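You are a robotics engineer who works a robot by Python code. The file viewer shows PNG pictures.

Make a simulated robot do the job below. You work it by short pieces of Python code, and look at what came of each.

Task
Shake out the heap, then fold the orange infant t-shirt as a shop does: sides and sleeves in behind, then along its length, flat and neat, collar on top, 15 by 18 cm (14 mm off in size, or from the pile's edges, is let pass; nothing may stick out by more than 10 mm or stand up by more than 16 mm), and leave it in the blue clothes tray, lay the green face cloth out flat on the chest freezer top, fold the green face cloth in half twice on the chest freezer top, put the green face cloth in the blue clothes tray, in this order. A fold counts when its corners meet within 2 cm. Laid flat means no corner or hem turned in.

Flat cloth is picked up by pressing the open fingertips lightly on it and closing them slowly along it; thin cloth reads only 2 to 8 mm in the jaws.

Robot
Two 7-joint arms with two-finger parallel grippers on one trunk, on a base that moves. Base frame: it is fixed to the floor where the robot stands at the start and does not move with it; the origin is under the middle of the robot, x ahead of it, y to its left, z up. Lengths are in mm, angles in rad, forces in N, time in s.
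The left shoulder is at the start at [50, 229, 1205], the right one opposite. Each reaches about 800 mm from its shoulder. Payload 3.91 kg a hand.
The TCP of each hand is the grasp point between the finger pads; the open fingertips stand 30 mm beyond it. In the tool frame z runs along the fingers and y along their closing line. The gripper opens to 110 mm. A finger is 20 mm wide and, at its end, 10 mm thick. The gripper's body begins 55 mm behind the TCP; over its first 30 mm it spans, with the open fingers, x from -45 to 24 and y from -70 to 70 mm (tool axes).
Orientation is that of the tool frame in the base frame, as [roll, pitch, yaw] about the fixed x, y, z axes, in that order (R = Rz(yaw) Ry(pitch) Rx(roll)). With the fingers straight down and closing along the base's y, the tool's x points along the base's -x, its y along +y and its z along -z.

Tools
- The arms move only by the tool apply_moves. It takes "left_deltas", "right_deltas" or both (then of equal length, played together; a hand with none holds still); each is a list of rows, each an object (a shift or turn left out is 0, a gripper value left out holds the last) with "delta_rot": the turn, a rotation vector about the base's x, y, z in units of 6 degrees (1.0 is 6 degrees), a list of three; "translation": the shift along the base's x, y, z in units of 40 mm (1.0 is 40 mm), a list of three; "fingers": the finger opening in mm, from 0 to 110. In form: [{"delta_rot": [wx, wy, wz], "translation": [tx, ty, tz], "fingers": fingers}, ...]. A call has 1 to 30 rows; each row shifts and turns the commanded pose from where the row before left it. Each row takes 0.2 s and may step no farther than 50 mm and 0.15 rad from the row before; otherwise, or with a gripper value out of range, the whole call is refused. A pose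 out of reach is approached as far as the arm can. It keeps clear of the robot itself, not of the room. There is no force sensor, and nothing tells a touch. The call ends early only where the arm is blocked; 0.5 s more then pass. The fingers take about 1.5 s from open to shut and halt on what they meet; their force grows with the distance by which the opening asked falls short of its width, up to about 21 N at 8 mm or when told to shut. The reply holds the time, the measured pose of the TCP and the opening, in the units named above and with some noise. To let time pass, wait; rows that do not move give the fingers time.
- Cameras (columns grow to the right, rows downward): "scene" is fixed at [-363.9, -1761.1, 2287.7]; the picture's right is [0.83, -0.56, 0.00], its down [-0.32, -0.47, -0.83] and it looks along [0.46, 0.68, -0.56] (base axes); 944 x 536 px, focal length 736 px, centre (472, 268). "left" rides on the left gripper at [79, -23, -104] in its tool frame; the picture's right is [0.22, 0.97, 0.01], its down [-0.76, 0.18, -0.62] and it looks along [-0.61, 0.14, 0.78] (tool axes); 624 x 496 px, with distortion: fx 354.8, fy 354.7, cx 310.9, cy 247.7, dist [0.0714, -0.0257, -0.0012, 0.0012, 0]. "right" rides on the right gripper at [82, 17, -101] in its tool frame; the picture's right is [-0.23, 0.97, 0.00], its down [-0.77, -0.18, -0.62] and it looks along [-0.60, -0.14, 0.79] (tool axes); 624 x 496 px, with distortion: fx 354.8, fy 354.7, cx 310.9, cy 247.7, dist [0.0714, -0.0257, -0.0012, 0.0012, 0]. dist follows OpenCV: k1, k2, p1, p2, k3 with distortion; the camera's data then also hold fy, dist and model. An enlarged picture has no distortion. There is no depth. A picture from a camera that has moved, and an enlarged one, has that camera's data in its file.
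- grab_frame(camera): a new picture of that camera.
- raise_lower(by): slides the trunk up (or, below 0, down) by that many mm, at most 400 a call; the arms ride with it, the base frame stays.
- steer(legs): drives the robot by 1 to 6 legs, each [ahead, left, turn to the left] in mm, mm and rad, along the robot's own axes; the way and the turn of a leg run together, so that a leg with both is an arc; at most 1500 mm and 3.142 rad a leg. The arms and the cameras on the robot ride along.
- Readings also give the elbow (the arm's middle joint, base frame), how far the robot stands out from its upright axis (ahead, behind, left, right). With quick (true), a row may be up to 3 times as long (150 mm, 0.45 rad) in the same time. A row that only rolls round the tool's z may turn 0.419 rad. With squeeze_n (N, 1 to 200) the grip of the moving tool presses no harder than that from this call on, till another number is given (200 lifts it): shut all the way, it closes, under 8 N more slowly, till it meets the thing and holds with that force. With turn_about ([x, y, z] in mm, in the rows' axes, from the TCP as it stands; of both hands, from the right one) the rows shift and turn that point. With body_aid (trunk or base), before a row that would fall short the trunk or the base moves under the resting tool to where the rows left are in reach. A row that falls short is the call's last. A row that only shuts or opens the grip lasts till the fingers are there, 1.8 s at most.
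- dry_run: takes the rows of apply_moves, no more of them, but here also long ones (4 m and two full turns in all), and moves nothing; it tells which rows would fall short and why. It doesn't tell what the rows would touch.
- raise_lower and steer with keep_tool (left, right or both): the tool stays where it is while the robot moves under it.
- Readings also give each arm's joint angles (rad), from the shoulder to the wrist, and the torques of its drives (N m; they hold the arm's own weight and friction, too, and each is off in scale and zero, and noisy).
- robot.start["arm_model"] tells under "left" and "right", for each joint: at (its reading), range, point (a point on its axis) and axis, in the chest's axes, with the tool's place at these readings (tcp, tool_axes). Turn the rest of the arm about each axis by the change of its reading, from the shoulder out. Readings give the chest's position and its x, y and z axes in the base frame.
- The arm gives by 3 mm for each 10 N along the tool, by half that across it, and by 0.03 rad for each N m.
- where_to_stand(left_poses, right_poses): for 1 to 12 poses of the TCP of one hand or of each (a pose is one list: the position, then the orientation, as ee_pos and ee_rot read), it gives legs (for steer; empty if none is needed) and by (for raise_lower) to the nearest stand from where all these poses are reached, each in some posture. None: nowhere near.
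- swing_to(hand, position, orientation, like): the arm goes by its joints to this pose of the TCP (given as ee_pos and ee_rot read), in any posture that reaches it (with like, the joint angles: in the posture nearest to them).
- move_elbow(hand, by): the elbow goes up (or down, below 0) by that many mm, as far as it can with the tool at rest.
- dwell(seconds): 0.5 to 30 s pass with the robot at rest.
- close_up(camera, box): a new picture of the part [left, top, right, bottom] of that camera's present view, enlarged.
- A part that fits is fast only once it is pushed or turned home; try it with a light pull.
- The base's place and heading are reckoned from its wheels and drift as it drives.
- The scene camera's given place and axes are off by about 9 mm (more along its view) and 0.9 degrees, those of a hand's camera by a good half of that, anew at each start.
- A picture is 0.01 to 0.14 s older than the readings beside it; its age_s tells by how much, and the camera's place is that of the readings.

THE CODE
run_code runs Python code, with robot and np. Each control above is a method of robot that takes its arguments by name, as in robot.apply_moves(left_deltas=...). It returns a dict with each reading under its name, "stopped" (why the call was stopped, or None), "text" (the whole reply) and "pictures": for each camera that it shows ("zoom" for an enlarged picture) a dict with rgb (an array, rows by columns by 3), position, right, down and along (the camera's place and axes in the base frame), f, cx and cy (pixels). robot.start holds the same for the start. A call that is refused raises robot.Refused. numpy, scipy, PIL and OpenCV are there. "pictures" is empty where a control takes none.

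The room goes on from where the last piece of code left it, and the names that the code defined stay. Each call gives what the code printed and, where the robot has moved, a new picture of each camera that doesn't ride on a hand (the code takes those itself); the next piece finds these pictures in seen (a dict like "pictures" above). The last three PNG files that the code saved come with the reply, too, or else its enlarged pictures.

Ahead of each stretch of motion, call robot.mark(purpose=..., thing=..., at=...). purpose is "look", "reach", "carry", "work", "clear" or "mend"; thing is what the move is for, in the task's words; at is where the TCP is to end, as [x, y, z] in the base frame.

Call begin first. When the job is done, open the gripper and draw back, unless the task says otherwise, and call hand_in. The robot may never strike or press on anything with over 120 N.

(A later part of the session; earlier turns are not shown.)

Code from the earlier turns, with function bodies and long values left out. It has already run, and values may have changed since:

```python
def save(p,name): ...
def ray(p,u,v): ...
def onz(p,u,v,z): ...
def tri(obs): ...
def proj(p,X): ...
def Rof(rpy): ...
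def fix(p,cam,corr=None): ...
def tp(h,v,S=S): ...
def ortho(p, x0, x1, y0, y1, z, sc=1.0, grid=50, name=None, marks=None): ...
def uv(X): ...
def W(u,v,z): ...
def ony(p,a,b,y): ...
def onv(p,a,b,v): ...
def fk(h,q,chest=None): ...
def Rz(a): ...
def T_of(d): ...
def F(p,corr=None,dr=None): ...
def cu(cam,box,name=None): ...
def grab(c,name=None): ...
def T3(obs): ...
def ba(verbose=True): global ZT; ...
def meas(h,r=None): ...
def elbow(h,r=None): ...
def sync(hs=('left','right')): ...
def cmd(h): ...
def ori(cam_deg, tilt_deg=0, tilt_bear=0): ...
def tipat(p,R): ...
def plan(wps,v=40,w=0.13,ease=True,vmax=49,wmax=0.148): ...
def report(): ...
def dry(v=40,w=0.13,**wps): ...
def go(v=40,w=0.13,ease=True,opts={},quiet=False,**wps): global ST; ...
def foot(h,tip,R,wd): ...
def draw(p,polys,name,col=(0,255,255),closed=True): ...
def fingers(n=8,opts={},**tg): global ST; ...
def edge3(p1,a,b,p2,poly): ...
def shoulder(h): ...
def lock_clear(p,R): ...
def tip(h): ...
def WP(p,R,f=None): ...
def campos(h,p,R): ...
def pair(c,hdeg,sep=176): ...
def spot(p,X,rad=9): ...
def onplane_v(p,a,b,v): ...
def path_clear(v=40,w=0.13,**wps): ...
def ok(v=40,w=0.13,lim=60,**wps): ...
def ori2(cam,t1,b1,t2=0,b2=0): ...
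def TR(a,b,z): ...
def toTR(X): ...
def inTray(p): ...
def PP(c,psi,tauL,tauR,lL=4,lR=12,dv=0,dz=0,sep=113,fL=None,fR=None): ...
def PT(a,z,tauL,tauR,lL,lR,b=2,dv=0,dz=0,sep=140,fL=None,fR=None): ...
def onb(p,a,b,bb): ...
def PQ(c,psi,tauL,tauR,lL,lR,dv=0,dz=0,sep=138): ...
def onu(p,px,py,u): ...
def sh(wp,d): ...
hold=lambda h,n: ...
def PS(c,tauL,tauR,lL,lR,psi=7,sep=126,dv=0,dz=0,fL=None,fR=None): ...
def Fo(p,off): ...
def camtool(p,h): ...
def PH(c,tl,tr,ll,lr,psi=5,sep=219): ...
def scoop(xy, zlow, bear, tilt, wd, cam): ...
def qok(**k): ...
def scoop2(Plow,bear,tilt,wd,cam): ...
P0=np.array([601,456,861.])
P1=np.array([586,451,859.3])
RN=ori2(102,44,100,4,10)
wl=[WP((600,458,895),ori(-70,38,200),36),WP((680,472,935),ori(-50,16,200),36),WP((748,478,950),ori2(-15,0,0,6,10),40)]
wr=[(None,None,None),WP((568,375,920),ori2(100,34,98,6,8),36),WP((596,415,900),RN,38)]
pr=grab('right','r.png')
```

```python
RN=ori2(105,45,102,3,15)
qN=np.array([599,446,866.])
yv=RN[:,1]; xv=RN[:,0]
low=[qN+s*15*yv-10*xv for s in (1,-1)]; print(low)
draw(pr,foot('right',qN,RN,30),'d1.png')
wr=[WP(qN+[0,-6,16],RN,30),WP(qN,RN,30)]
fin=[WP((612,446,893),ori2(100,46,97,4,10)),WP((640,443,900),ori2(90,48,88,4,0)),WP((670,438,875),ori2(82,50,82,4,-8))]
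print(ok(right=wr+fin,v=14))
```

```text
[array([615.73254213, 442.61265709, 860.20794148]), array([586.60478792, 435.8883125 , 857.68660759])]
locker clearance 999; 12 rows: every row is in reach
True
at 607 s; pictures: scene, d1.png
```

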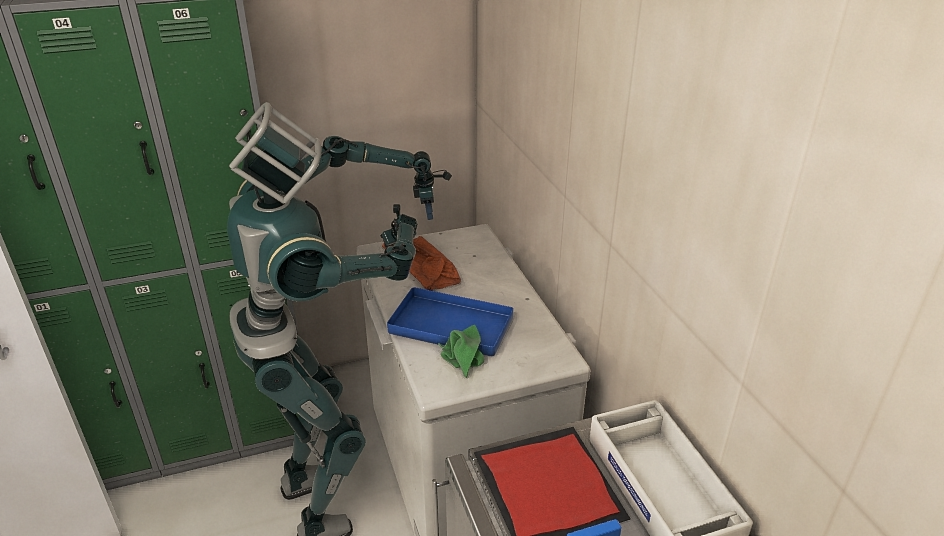

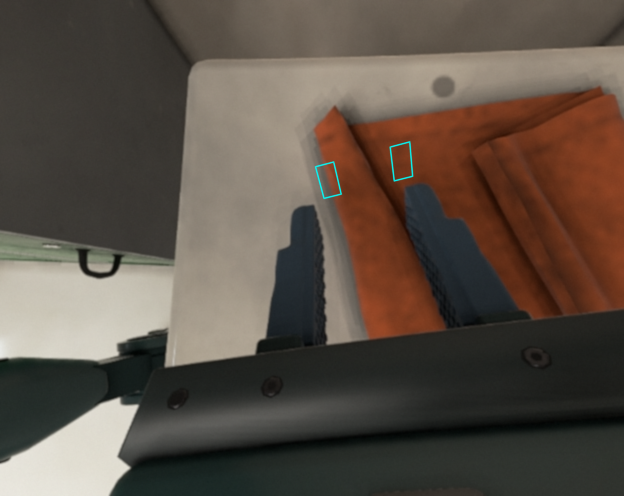

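```python
qN=np.array([600,446,864.5])
go(right=[WP(qN+[0,-6,16],RN,28),WP(qN,RN,28)],v=[16,10])
fingers(7,right=0)
pr=grab('right','r.png'); pr2=cu('right',[260,100,460,280],'r2.png')
```

```text
left tcp [743.7 476.8 978.9] err [-1.2 -0.6 -0.9] rot 0.004 w 39.6 elb [ 435.  515. 1238.] q [1.737, 0.569, -2.089, 0.955, -1.237, 1.215, -0.049] tq [15.94, -0.42, 4.95, -2.58, -0.09, -0.12, 0.11]
right tcp [601.6 423.6 886.3] err [-1.5 -1.3  0.7] rot 0.003 w 28.4 elb [ 466.   42. 1087.] q [1.138, -0.391, -1.473, 0.564, -1.379, 0.799, -1.072] tq [13.03, -3.74, 4.04, 2.79, 0.34, -0.65, -0.08]
t 608.5 chest z 1202.8
left tcp [743.6 476.9 978.9] err [-1.3 -0.5 -0.9] rot 0.003 w 39.6 elb [ 434.  514. 1238.] q [1.737, 0.569, -2.089, 0.955, -1.237, 1.215, -0.049] tq [16.11, -1.01, 4.89, -2.46, -0.1, -0.09, 0.1]
right tcp [602.5 423.9 886.3] err [-0.5 -1.   0.7] rot 0.003 w 2.2 elb [ 465.   43. 1088.] q [1.138, -0.394, -1.47, 0.555, -1.375, 0.803, -1.077] tq [13.16, -4.14, 4.28, 2.51, 0.43, -0.56, -0.12]
t 620.0 chest z 1202.8
at 620 s; pictures: scene, r.png, r2.png
```

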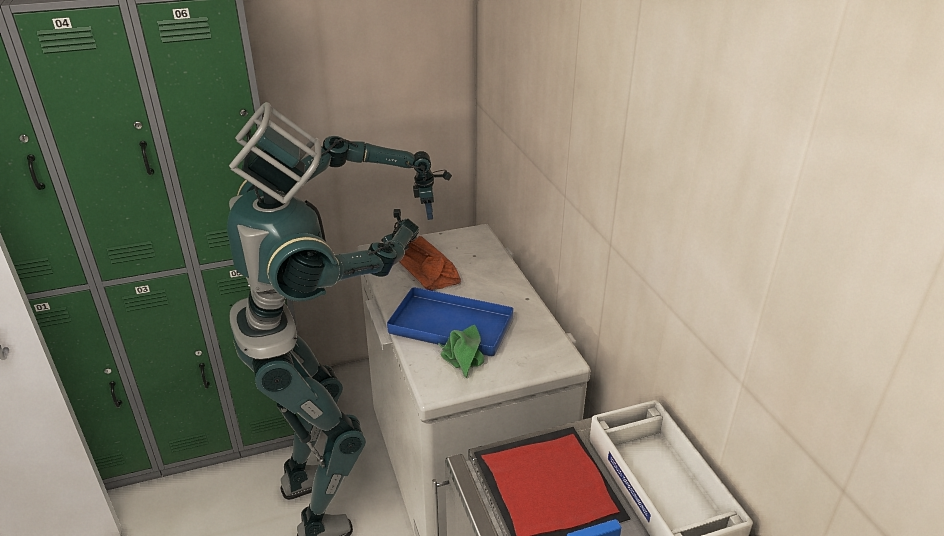

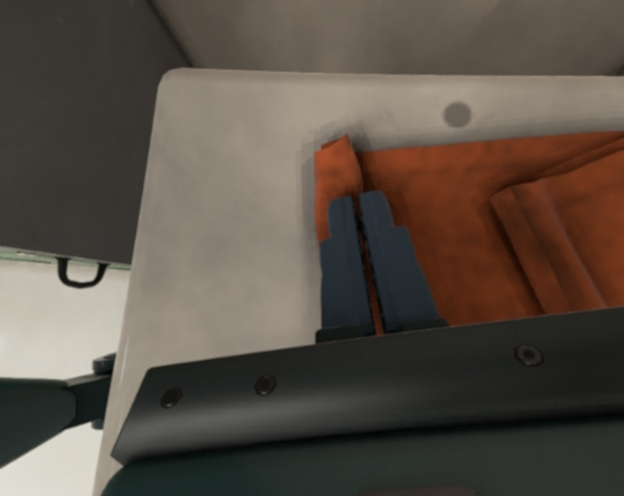

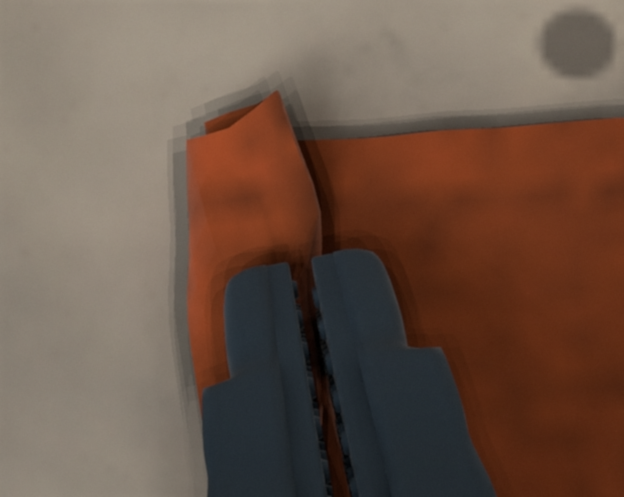

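```python
robot.mark(purpose='work',thing='near side of the orange infant t-shirt, folded in behind',at=W(668,417,896).tolist())
fin=[WP((608,446,888),ori2(102,46,99,3,12)),WP((636,444,905),ori2(92,48,90,3,2)),WP((674,439,880),ori2(82,50,82,3,-8))]
if ok(right=fin,v=16): go(right=fin,v=16)
pr=grab('right','r.png'); pl=grab('left','l.png')
ortho(F(pr),540,780,340,540,857,3.0,grid=20,name='or.png');
```

```text
locker clearance 999; 8 rows: every row is in reach
left tcp [743.6 476.9 978.9] err [-1.3 -0.5 -0.9] rot 0.003 w 39.6 elb [ 434.  514. 1238.] q [1.737, 0.569, -2.089, 0.955, -1.237, 1.215, -0.049] tq [16.09, -1.07, 4.93, -2.37, -0.12, -0.11, 0.13]
right tcp [668.8 415.3 899.8] err [-0.7 -1.2  0.6] rot 0.003 w 2.2 elb [ 475.   32. 1092.] q [1.166, -0.353, -1.501, 0.557, -1.461, 0.571, -0.705] tq [14.14, -4.03, 3.99, 2.37, 0.19, -0.87, -0.1]
t 622.1 chest z 1202.8
at 622 s; pictures: scene, r.png, l.png, or.png
```

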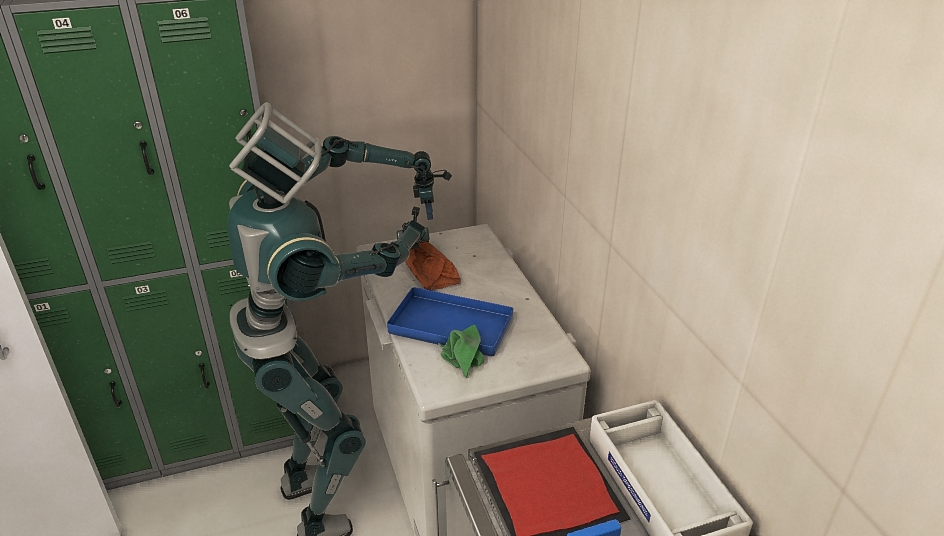

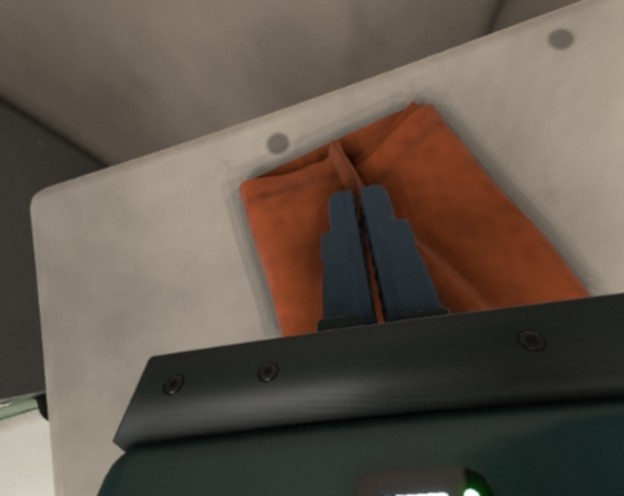

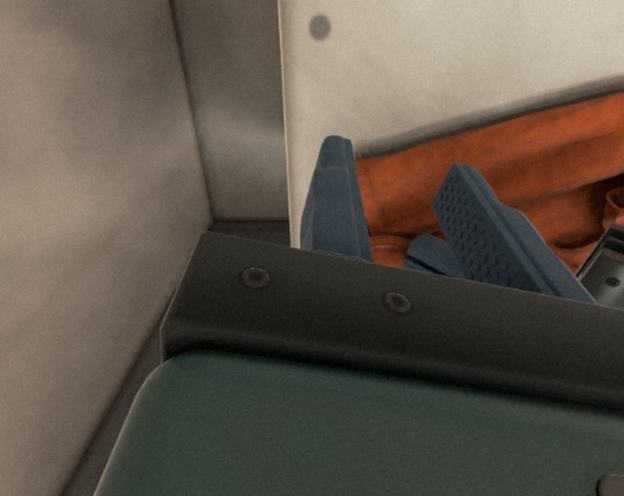

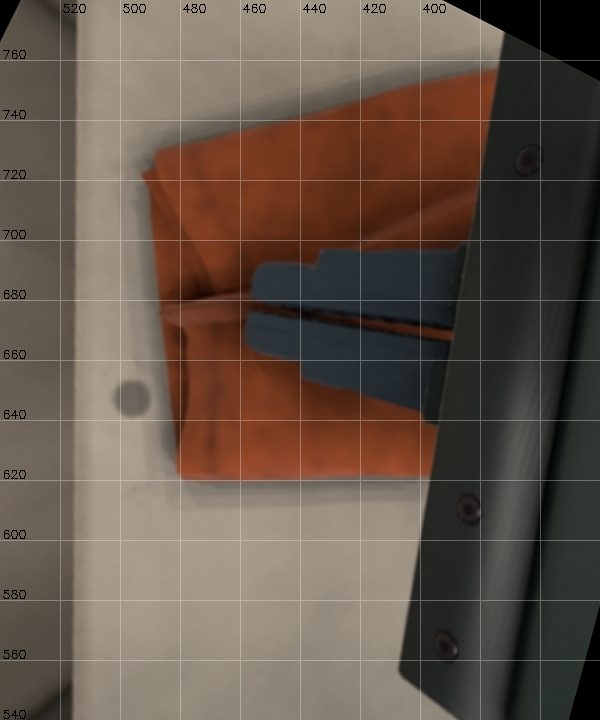

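```python
R7=ori2(82,50,82,3,-8)
wr=[WP((675,439,872),R7,0),WP((681,438,873),R7,16)]
wr2=[WP((682,430,890),R7,22),WP((640,370,925),ori2(88,40,86,4,0),26),WP((575,290,935),ori2(94,20,90,10,2),26)]
if ok(right=wr+wr2,v=[8,2,14,30,34]):
    go(right=wr,v=[8,2],quiet=True)
    robot.mark(purpose='clear',thing='near side of the orange infant t-shirt',at=W(570,280,963).tolist())
    go(right=wr2,v=[14,30,34])
pz3=cu('scene',[385,215,480,300],'z3.png')
pr=grab('right','r.png'); pl=grab('left','l.png')
```

```text
locker clearance 999; 12 rows: every row is in reach
left tcp [743.6 476.9 978.9] err [-1.3 -0.5 -0.9] rot 0.003 w 39.6 elb [ 435.  515. 1238.] q [1.735, 0.569, -2.089, 0.955, -1.237, 1.213, -0.049] tq [16.03, -0.62, 4.87, -2.44, -0.15, -0.08, 0.09]
right tcp [569.5 278.9 963. ] err [-0.4 -0.7  0.3] rot 0.004 w 26.2 elb [ 533.  -76. 1222.] q [1.646, 0.019, -1.859, 1.571, -1.726, 0.948, 0.093] tq [12.64, 0.32, 7.24, -0.91, -0.14, -0.42, -0.09]
t 626.6 chest z 1204.1
at 627 s; pictures: scene, z3.png, r.png, l.png
```

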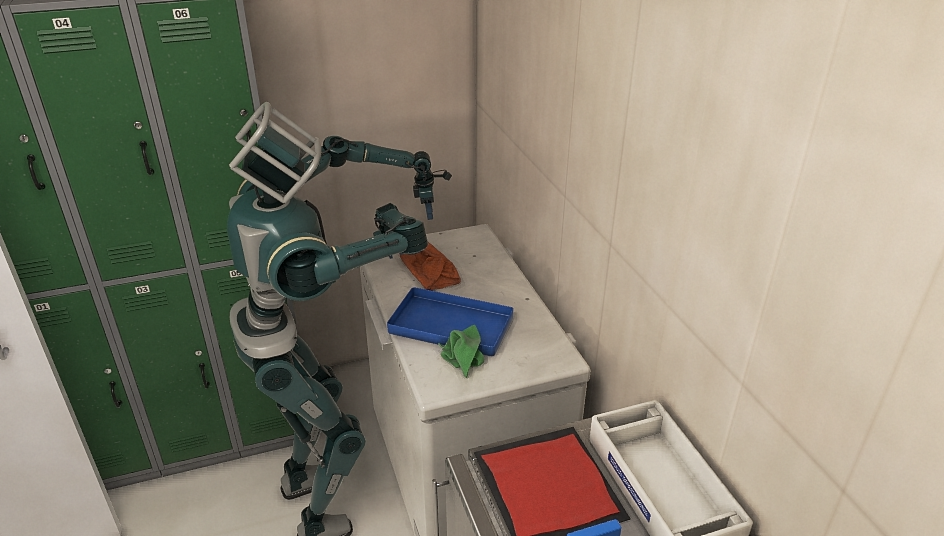

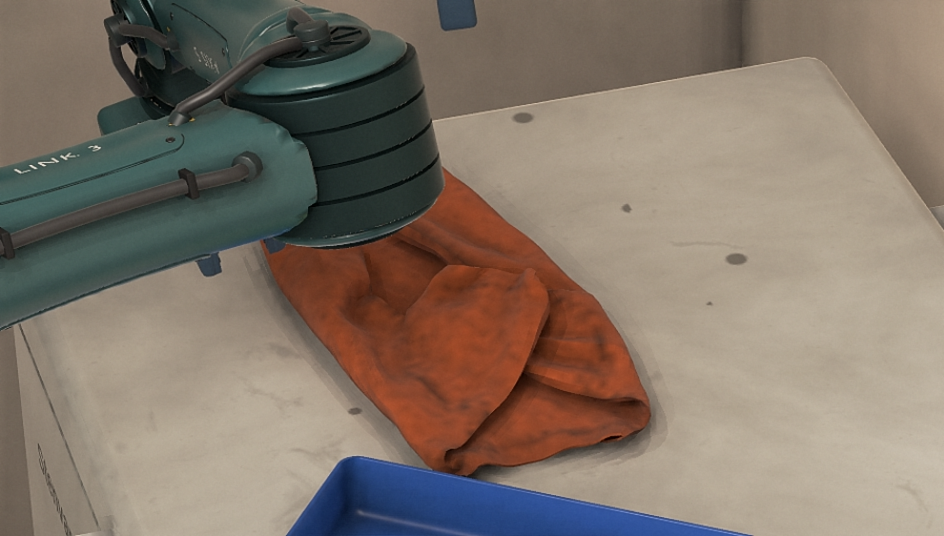

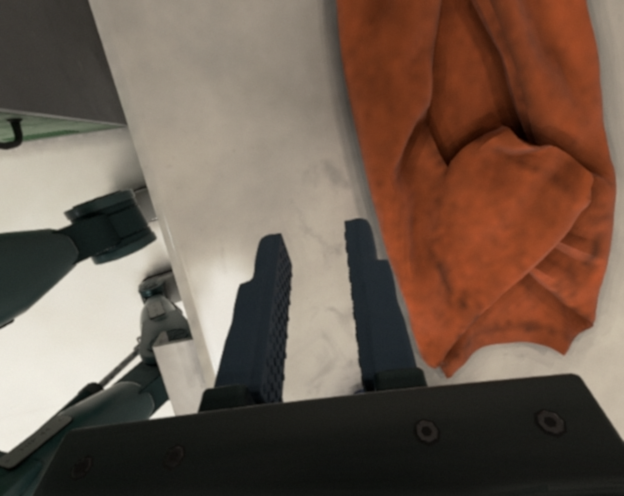

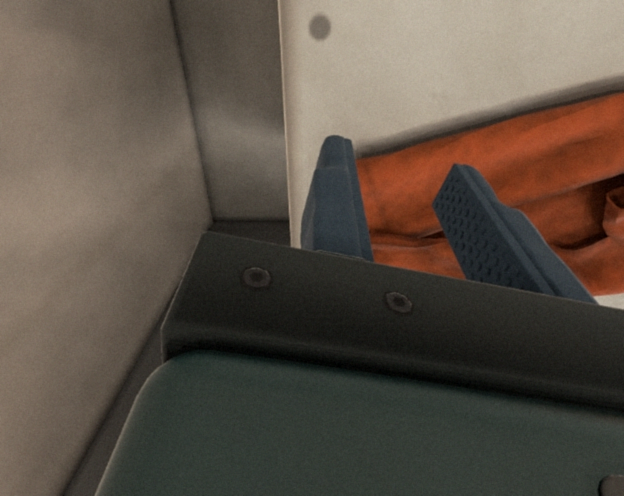

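```python
RH=ori2(6,18,186,0,0)
wl=[WP((700,476,925),ori2(0,8,186,0,0),44),WP((667,474,895),RH,44)]
if ok(left=wl,v=26):
    robot.mark(purpose='reach',thing='hem of the orange infant t-shirt',at=W(674,473,883).tolist())
    go(left=wl,v=26)
pz3=cu('scene',[385,215,480,300],'z3.png')
pr=grab('right'); pl=grab('left','l.png')
ortho(F(pl),560,780,340,540,858,3.0,grid=20,name='ol.png');
```

```text
locker clearance 72; 6 rows: every row is in reach
left tcp [675.2 474.5 922.6] err [-1.1 -0.5 -0.9] rot 0.006 w 43.8 elb [ 449.  497. 1201.] q [1.599, 0.497, -2.124, 0.798, -1.091, 1.515, 0.209] tq [16.65, 0.31, 3.48, -2.53, -0.09, 0.23, 0.14]
right tcp [569.5 278.9 963. ] err [-0.4 -0.7  0.3] rot 0.004 w 26.2 elb [ 533.  -76. 1222.] q [1.646, 0.019, -1.859, 1.571, -1.726, 0.948, 0.093] tq [12.91, 0.79, 7.15, -0.65, -0.15, -0.49, -0.13]
t 628.4 chest z 1204.1
at 628 s; pictures: scene, z3.png, l.png, ol.png
```

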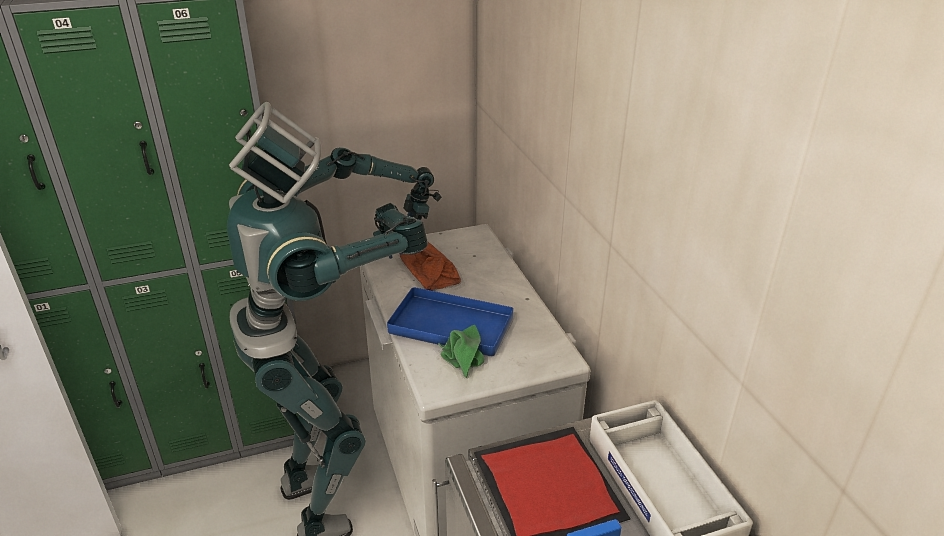

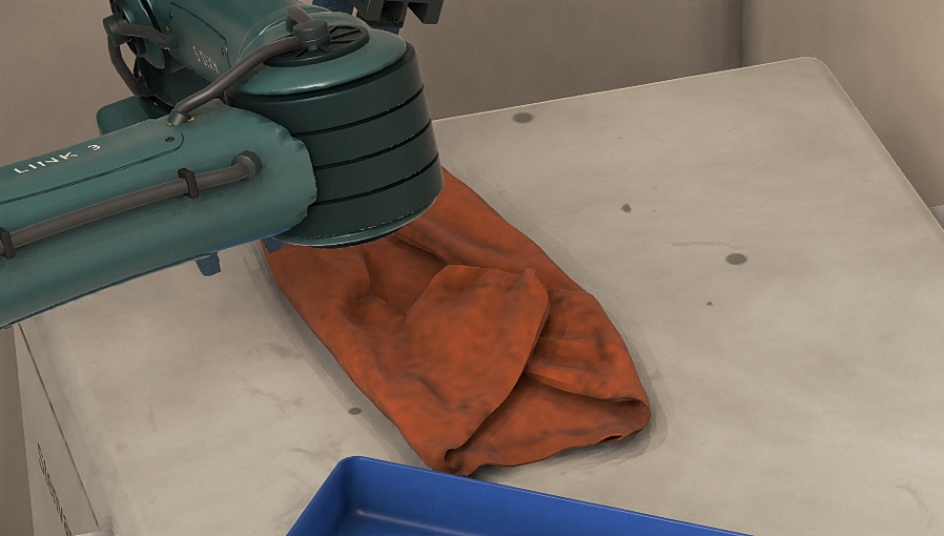

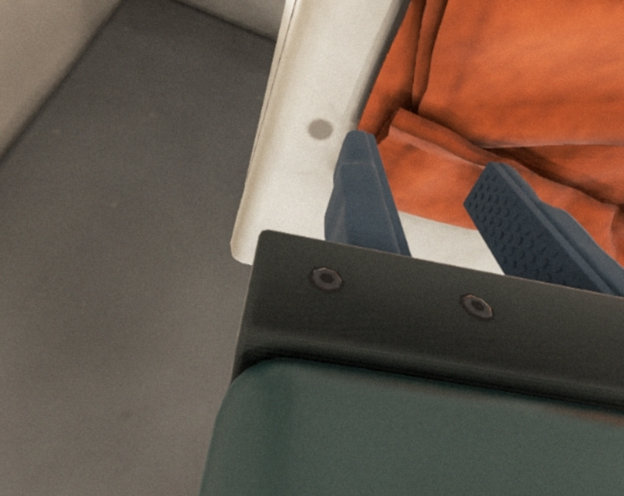

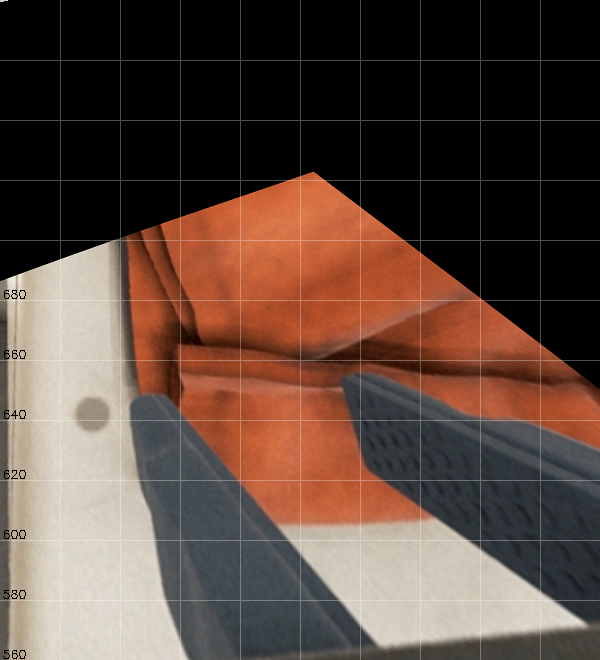

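```python
qH=np.array([661,477,854.5])
draw(pl,foot('left',qH,RH,46),'d1.png')
wl=[WP(qH+[2,0,18],RH,46),WP(qH,RH,46)]
if ok(left=wl,v=12):
    go(left=wl,v=12)
    fingers(8,left=0)
pl=grab('left','l.png'); pr=grab('right','r.png')
```

```text
locker clearance 77; 5 rows: every row is in reach
left tcp [669.1 477.8 882.1] err [-1.1 -0.2 -0.9] rot 0.005 w 45.8 elb [ 449.  494. 1179.] q [1.517, 0.487, -2.121, 0.759, -1.101, 1.454, 0.187] tq [16.22, 0.8, 3.46, -2.03, -0.12, 0.15, 0.15]
right tcp [569.4 278.9 963.1] err [-0.5 -0.7  0.4] rot 0.004 w 26.2 elb [ 533.  -76. 1222.] q [1.646, 0.019, -1.859, 1.571, -1.726, 0.948, 0.093] tq [12.93, 0.54, 7.11, -0.68, -0.15, -0.48, -0.12]
t 629.7 chest z 1204.1
left tcp [669.3 478.  882. ] err [-1.  0. -1.] rot 0.009 w 7.9 elb [ 449.  495. 1179.] q [1.52, 0.489, -2.122, 0.766, -1.107, 1.449, 0.192] tq [15.49, 0.26, 3.39, -2.33, -0.06, 0.19, 0.11]
right tcp [569.4 278.9 963.1] err [-0.5 -0.7  0.4] rot 0.004 w 26.2 elb [ 533.  -76. 1221.] q [1.646, 0.019, -1.859, 1.571, -1.726, 0.948, 0.093] tq [12.96, 0.68, 7.13, -0.63, -0.16, -0.48, -0.12]
t 642.3 chest z 1204.1
at 642 s; pictures: scene, d1.png, l.png, r.png
```

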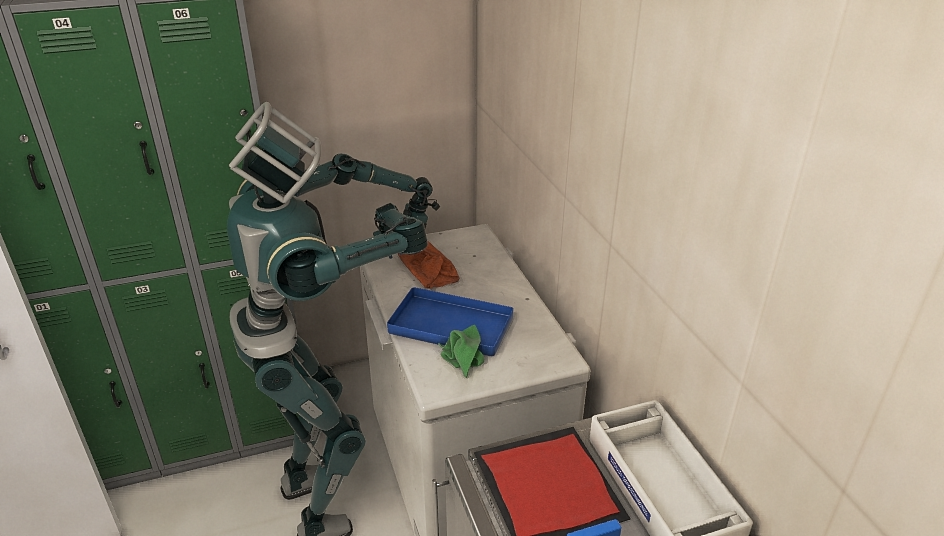

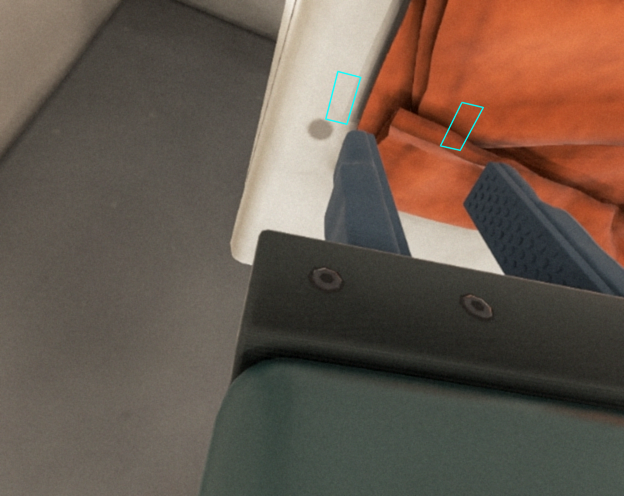

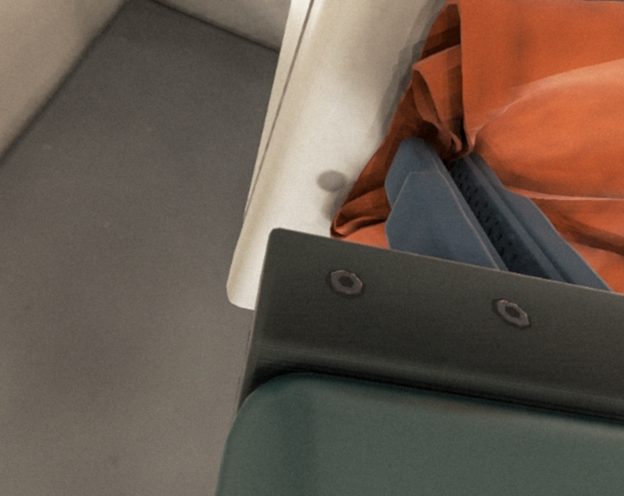

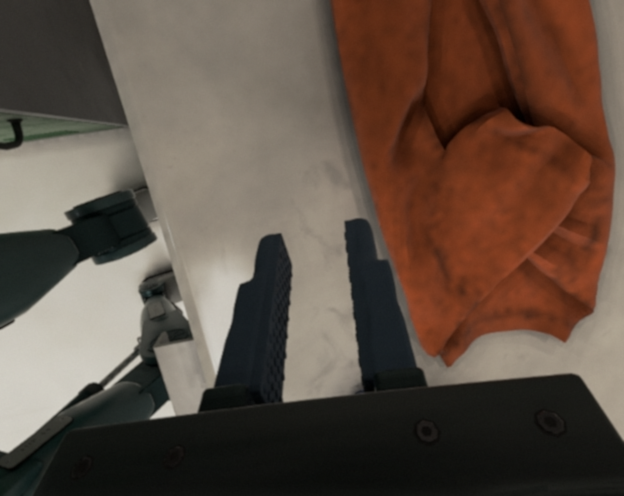

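```python
for (u_,v_,l_,t_) in [(622,552,30,10),(625,550,26,12),(628,550,28,18),(630,548,30,20)]:
    R_=ori2(12,l_,192,t_,102)
    print(u_,v_,l_,t_,qok(left=[WP((652,500,868),ori2(8,22,188,4,98)),WP((u_,v_,872),R_)],v=20))
```

```text
622 552 30 10 (True, 'locker clearance 79; 6 rows: every row is in reach ')
625 550 26 12 (True, 'locker clearance 78; 5 rows: every row is in reach ')
628 550 28 18 (True, 'locker clearance 79; 5 rows: every row is in reach ')
630 548 30 20 (True, 'locker clearance 79; 5 rows: every row is in reach ')
at 642 s; pictures: scene
```

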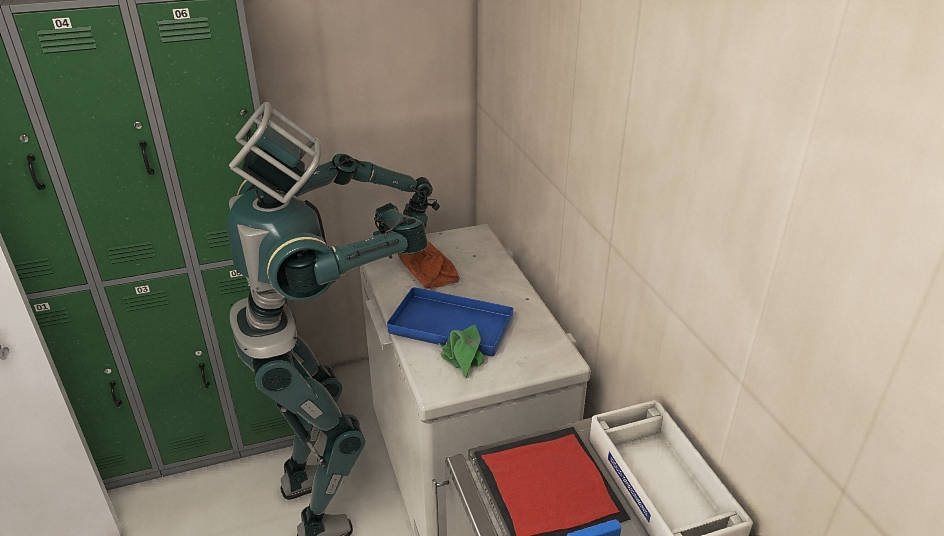

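```python
robot.mark(purpose='work',thing='hem of the orange infant t-shirt, folded along its length',at=W(636,552,905).tolist())
wl=[WP((652,500,866),ori2(8,20,188,2,98)),WP((624,552,874),ori2(12,24,192,6,102))]
if ok(left=wl,v=16): go(left=wl,v=16)
pz3=cu('scene',[375,205,475,290],'z3.png')
pl=grab('left'); pr=grab('right','r.png')
ortho(F(pr),560,820,200,460,857,2.6,grid=20,name='or.png');
```

```text
locker clearance 71; 7 rows: every row is in reach
left tcp [635.1 551.7 899.9] err [-1.4  0.2 -1.3] rot 0.002 w 7.3 elb [ 436.  514. 1182.] q [1.531, 0.564, -2.166, 0.689, -1.133, 1.595, 0.159] tq [15.4, 0.07, 3.12, -3.09, -0.14, 0.45, 0.09]
right tcp [569.6 279.  963. ] err [-0.3 -0.7  0.3] rot 0.003 w 26.2 elb [ 533.  -76. 1221.] q [1.646, 0.019, -1.859, 1.571, -1.726, 0.948, 0.093] tq [13.04, 0.59, 7.16, -0.65, -0.16, -0.47, -0.12]
t 644.1 chest z 1204.1
at 644 s; pictures: scene, z3.png, r.png, or.png
```

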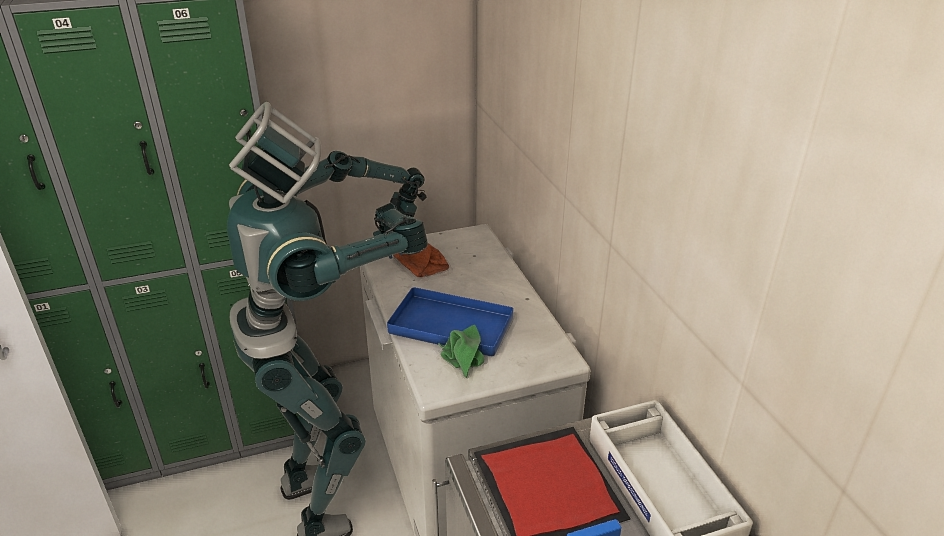

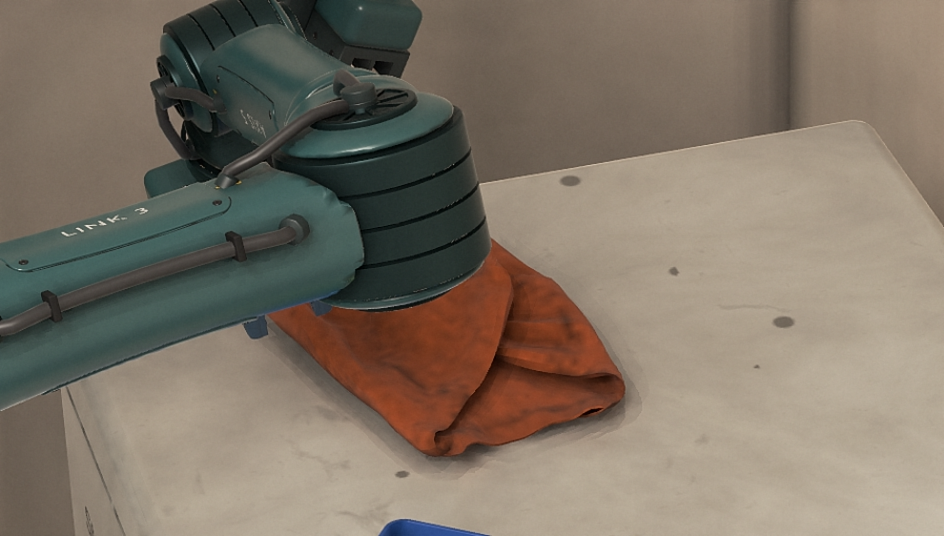

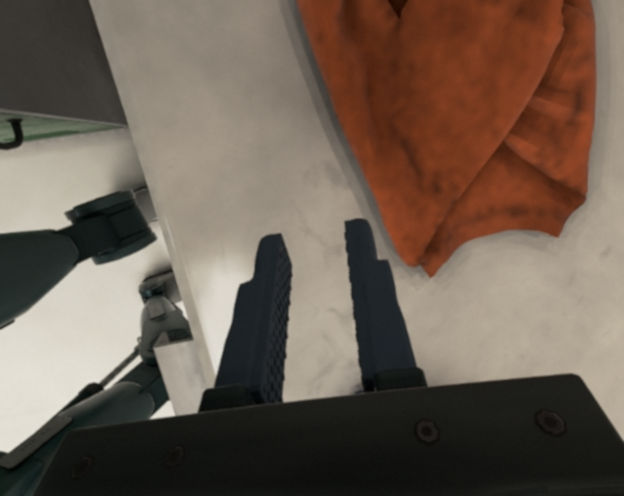

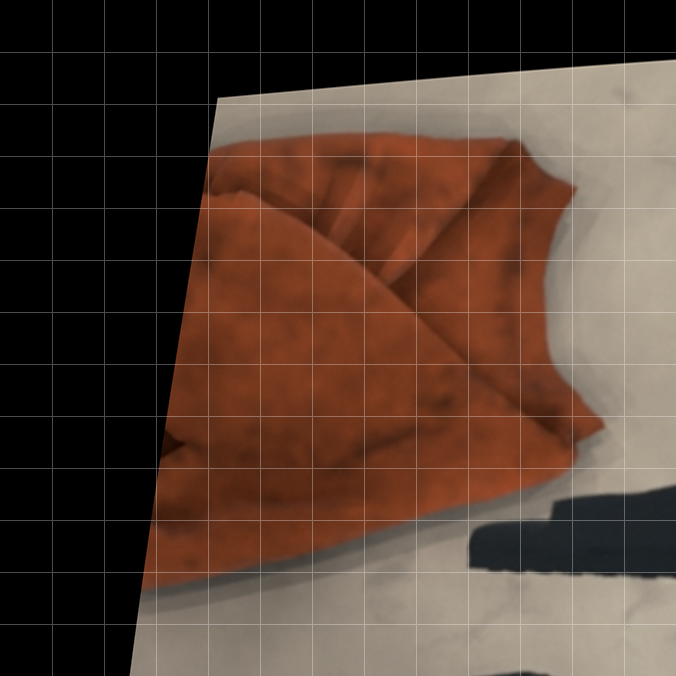

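```python
wl=[WP((640,497,935),ori2(11,22,191,0,101)),WP((660,439,983),ori2(10,20,190,0,100)),WP((674,384,985),ori2(9,19,189,2,99)),WP((682,332,947),ori2(8,17,188,8,98)),WP((687,295,903),ori2(8,15,188,14,98))]
RW=ori2(96,22,96,14,6)
wr=[WP((572,270,935),ori2(94,20,92,11,3),26),WP((568,245,935),RW,28),WP((566,225,932),RW,30),(None,None,None),(None,None,None)]
robot.mark(purpose='work',thing='hem of the orange infant t-shirt, folded along its length',at=W(696,282,915).tolist())
if ok(left=wl,right=wr,v=26): go(left=wl,right=wr,v=26)
pz3=cu('scene',[375,205,475,290],'z3.png')
pl=grab('left','l.png'); pr=grab('right','r.png')
```

```text
locker clearance 68; 15 rows: every row is in reach
left tcp [694.5 289.1 929.5] err [-1.1  0.1 -1.6] rot 0.007 w 4.4 elb [ 491.  372. 1205.] q [1.611, 0.072, -2.154, 0.768, -1.143, 1.564, 0.646] tq [17.56, 0.74, 3.57, -2.29, -0.16, 0.25, 0.11]
right tcp [559.3 212.9 959.3] err [-0.8 -0.3  0.4] rot 0.006 w 30.1 elb [ 535. -146. 1229.] q [1.677, 0.243, -1.92, 1.85, -1.871, 0.866, 0.171] tq [12.47, 0.86, 7.06, -0.3, -0.2, -0.5, -0.12]
t 647.7 chest z 1203.3
at 648 s; pictures: scene, z3.png, l.png, r.png
```

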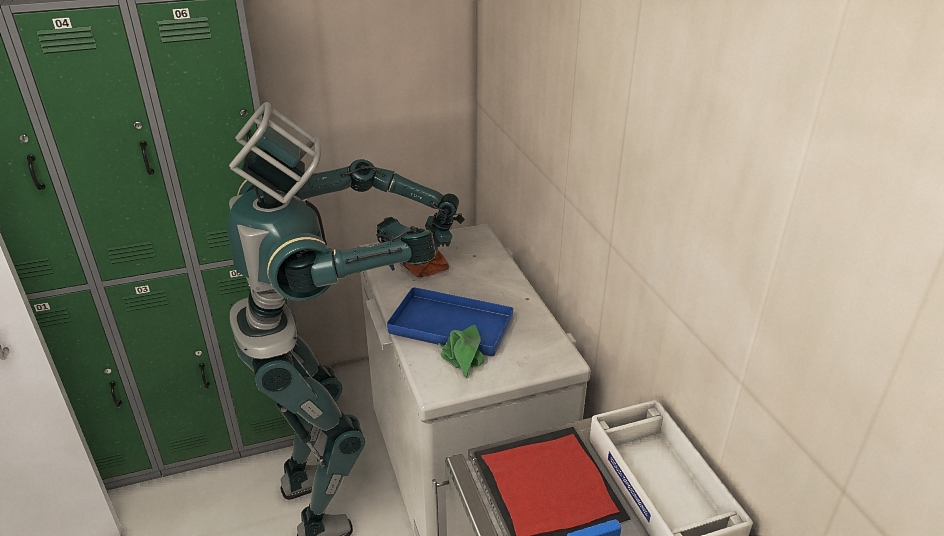

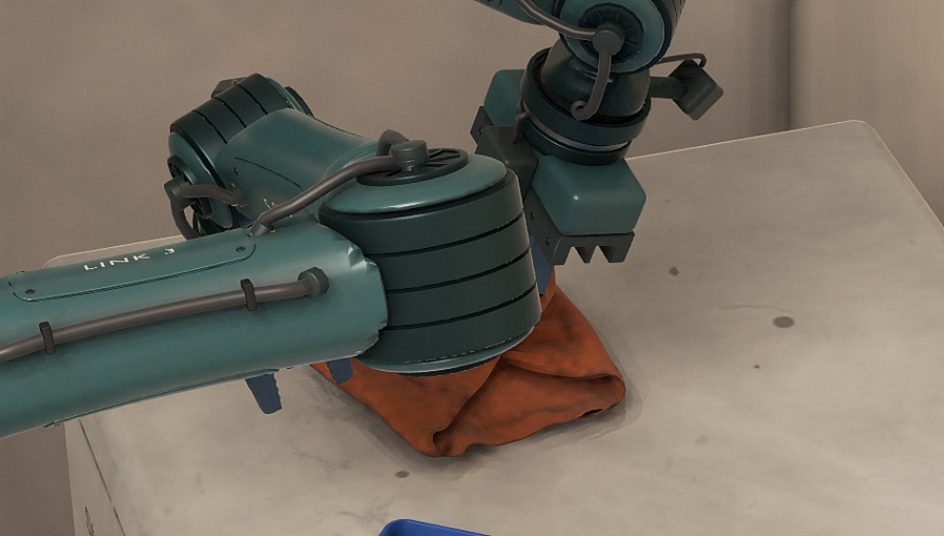

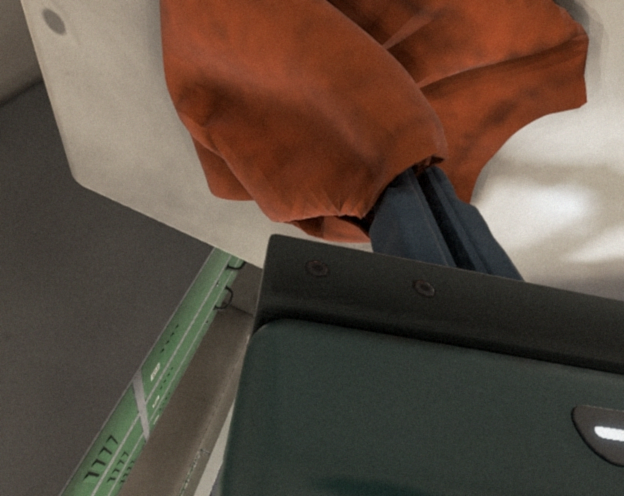

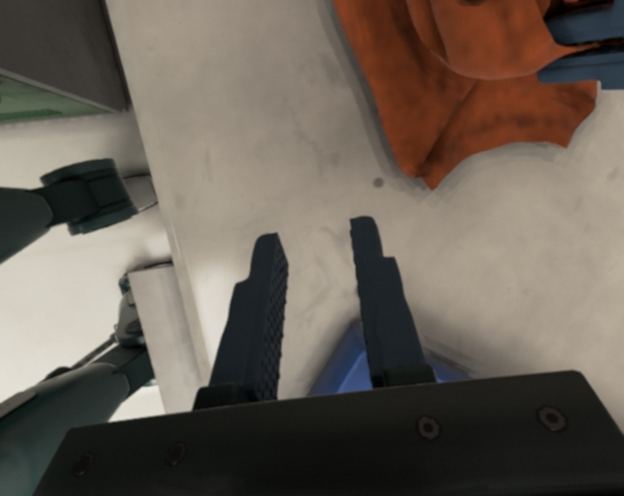

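```python
ortho(F(pl),540,800,200,460,868,2.6,grid=20,name='ol.png');
pr2=cu('right',[380,0,624,130],'r2.png')
pl2=cu('left',[140,0,480,270],'l2.png')
```

```text
at 648 s; pictures: ol.png, r2.png, l2.png
```

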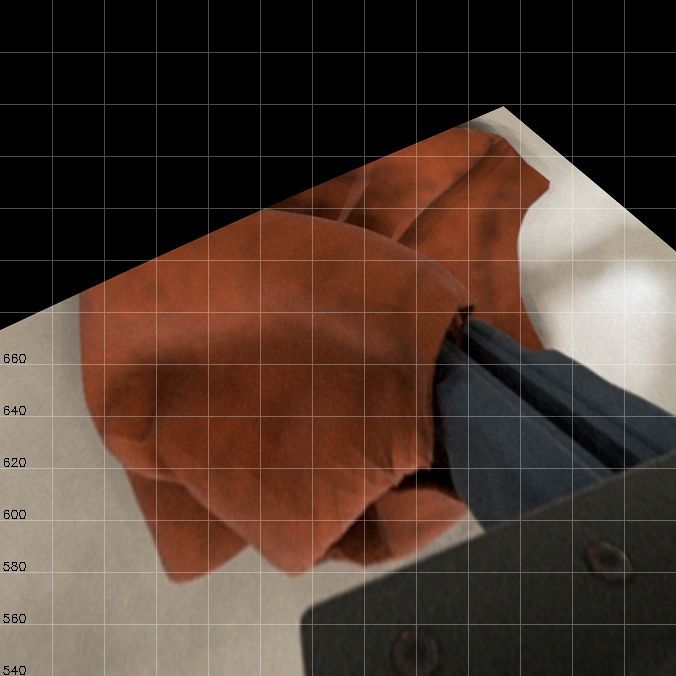

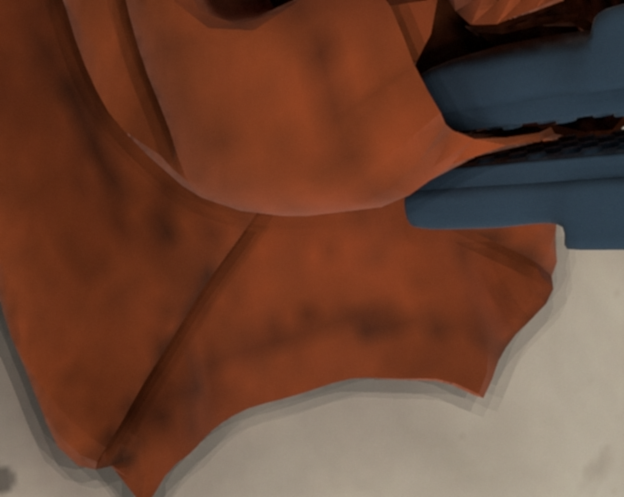

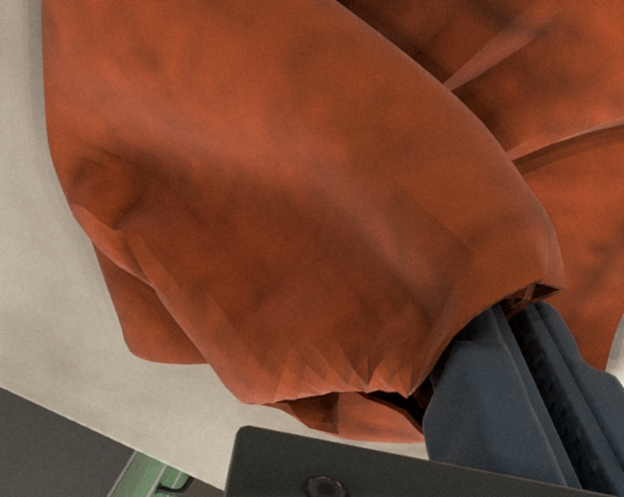

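```python
R8=ori2(8,14,188,16,98)
wl=[WP((689,278,892),R8),WP((691,266,880),R8)]
if ok(left=wl,v=12): go(left=wl,v=12)
pl=grab('left','l.png'); pr=grab('right','r.png')
ortho(F(pl),540,800,200,460,868,2.6,grid=20,name='ol.png');
```

```text
locker clearance 107; 5 rows: every row is in reach
left tcp [697.7 258.  907.1] err [-1.5 -0.9 -0.9] rot 0.005 w 4.4 elb [ 491.  334. 1182.] q [1.538, -0.052, -2.168, 0.625, -1.166, 1.569, 0.653] tq [16.43, -0.19, 2.99, -2.8, -0.15, 0.36, 0.1]
right tcp [559.4 212.8 959.2] err [-0.7 -0.4  0.3] rot 0.007 w 30.1 elb [ 535. -146. 1229.] q [1.677, 0.243, -1.92, 1.85, -1.871, 0.866, 0.171] tq [12.44, 0.5, 7.05, -0.33, -0.2, -0.51, -0.11]
t 649.4 chest z 1203.3
at 649 s; pictures: scene, l.png, r.png, ol.png
```

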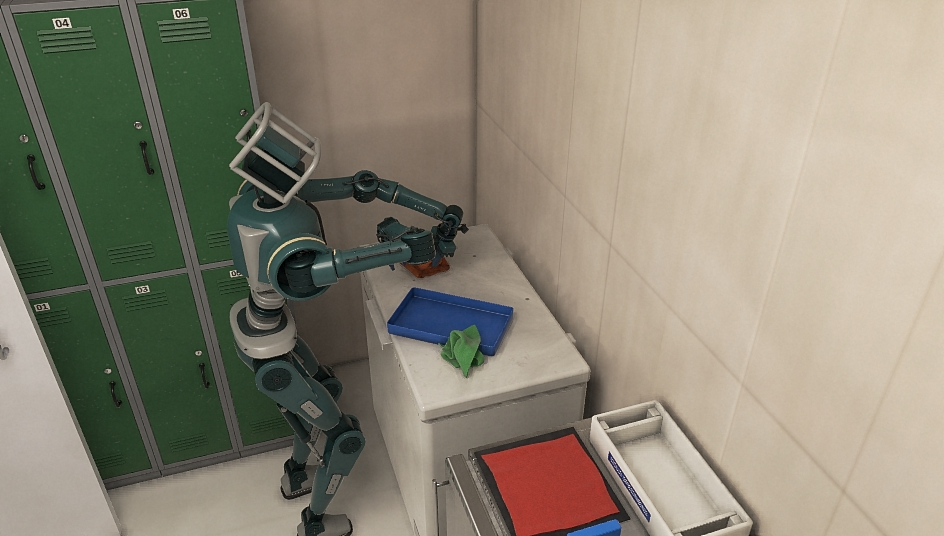

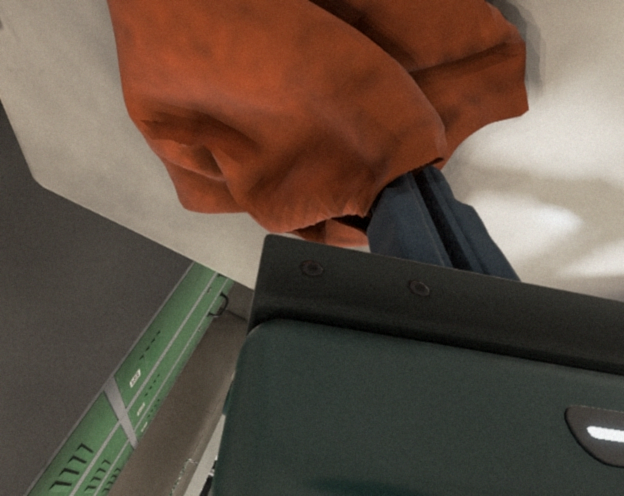

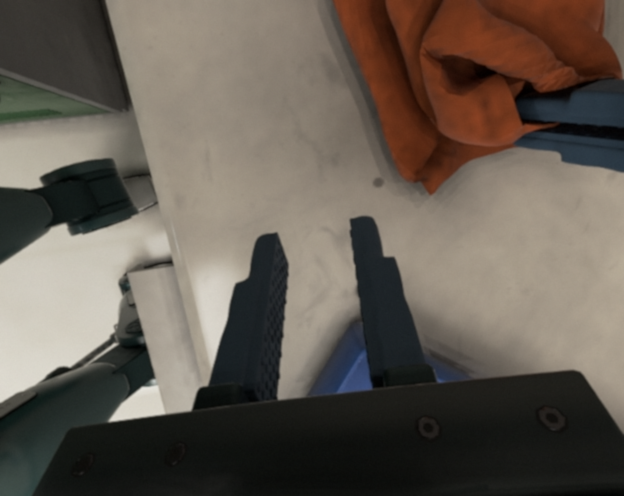

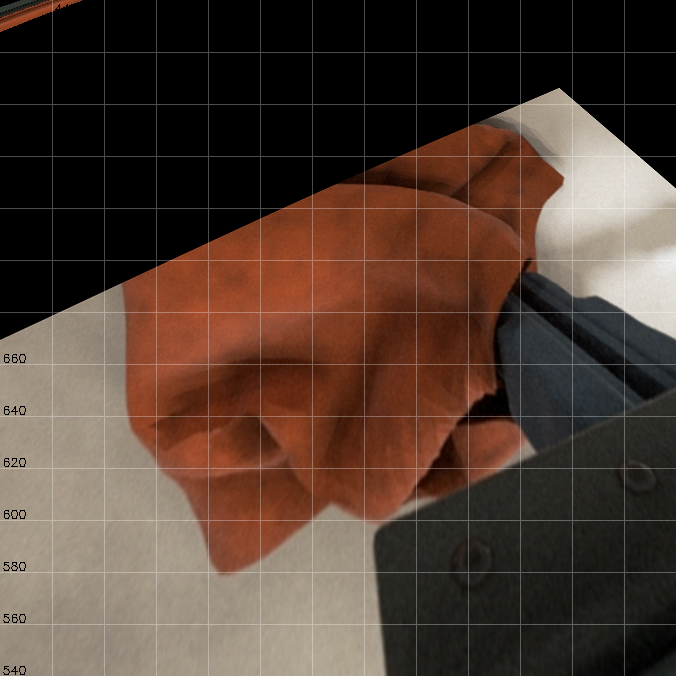

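```python
wl=[WP((693,254,878),R8,24),WP((697,248,892),R8,30),WP((715,280,945),ori2(-20,4,170,4,98),36),WP((728,310,965),ori2(-70,0,170,0,98),36)]
if ok(left=wl,v=[4,14,28,28],w=0.14):
    robot.mark(purpose='clear',thing='hem of the orange infant t-shirt',at=W(728,310,995).tolist())
    go(left=wl,v=[4,14,28,28],w=0.14)
pz3=cu('scene',[385,225,465,290],'z3.png')
pl=grab('left','l.png'); pr=grab('right','r.png')
```

```text
locker clearance 92; 16 rows: every row is in reach
left tcp [727.8 310.1 994.3] err [-0.2  0.1 -0.7] rot 0.006 w 36.1 elb [ 469.  451. 1245.] q [1.735, 0.339, -1.977, 1.065, -1.258, 1.342, -0.663] tq [15.84, -0.07, 5.23, -1.66, -0.13, 0.03, 0.16]
right tcp [559.2 213.  959.3] err [-0.9 -0.2  0.4] rot 0.007 w 30.1 elb [ 535. -146. 1229.] q [1.677, 0.243, -1.922, 1.85, -1.873, 0.864, 0.173] tq [12.59, 0.48, 7.02, -0.38, -0.2, -0.48, -0.1]
t 653.0 chest z 1203.6
at 653 s; pictures: scene, z3.png, l.png, r.png
```

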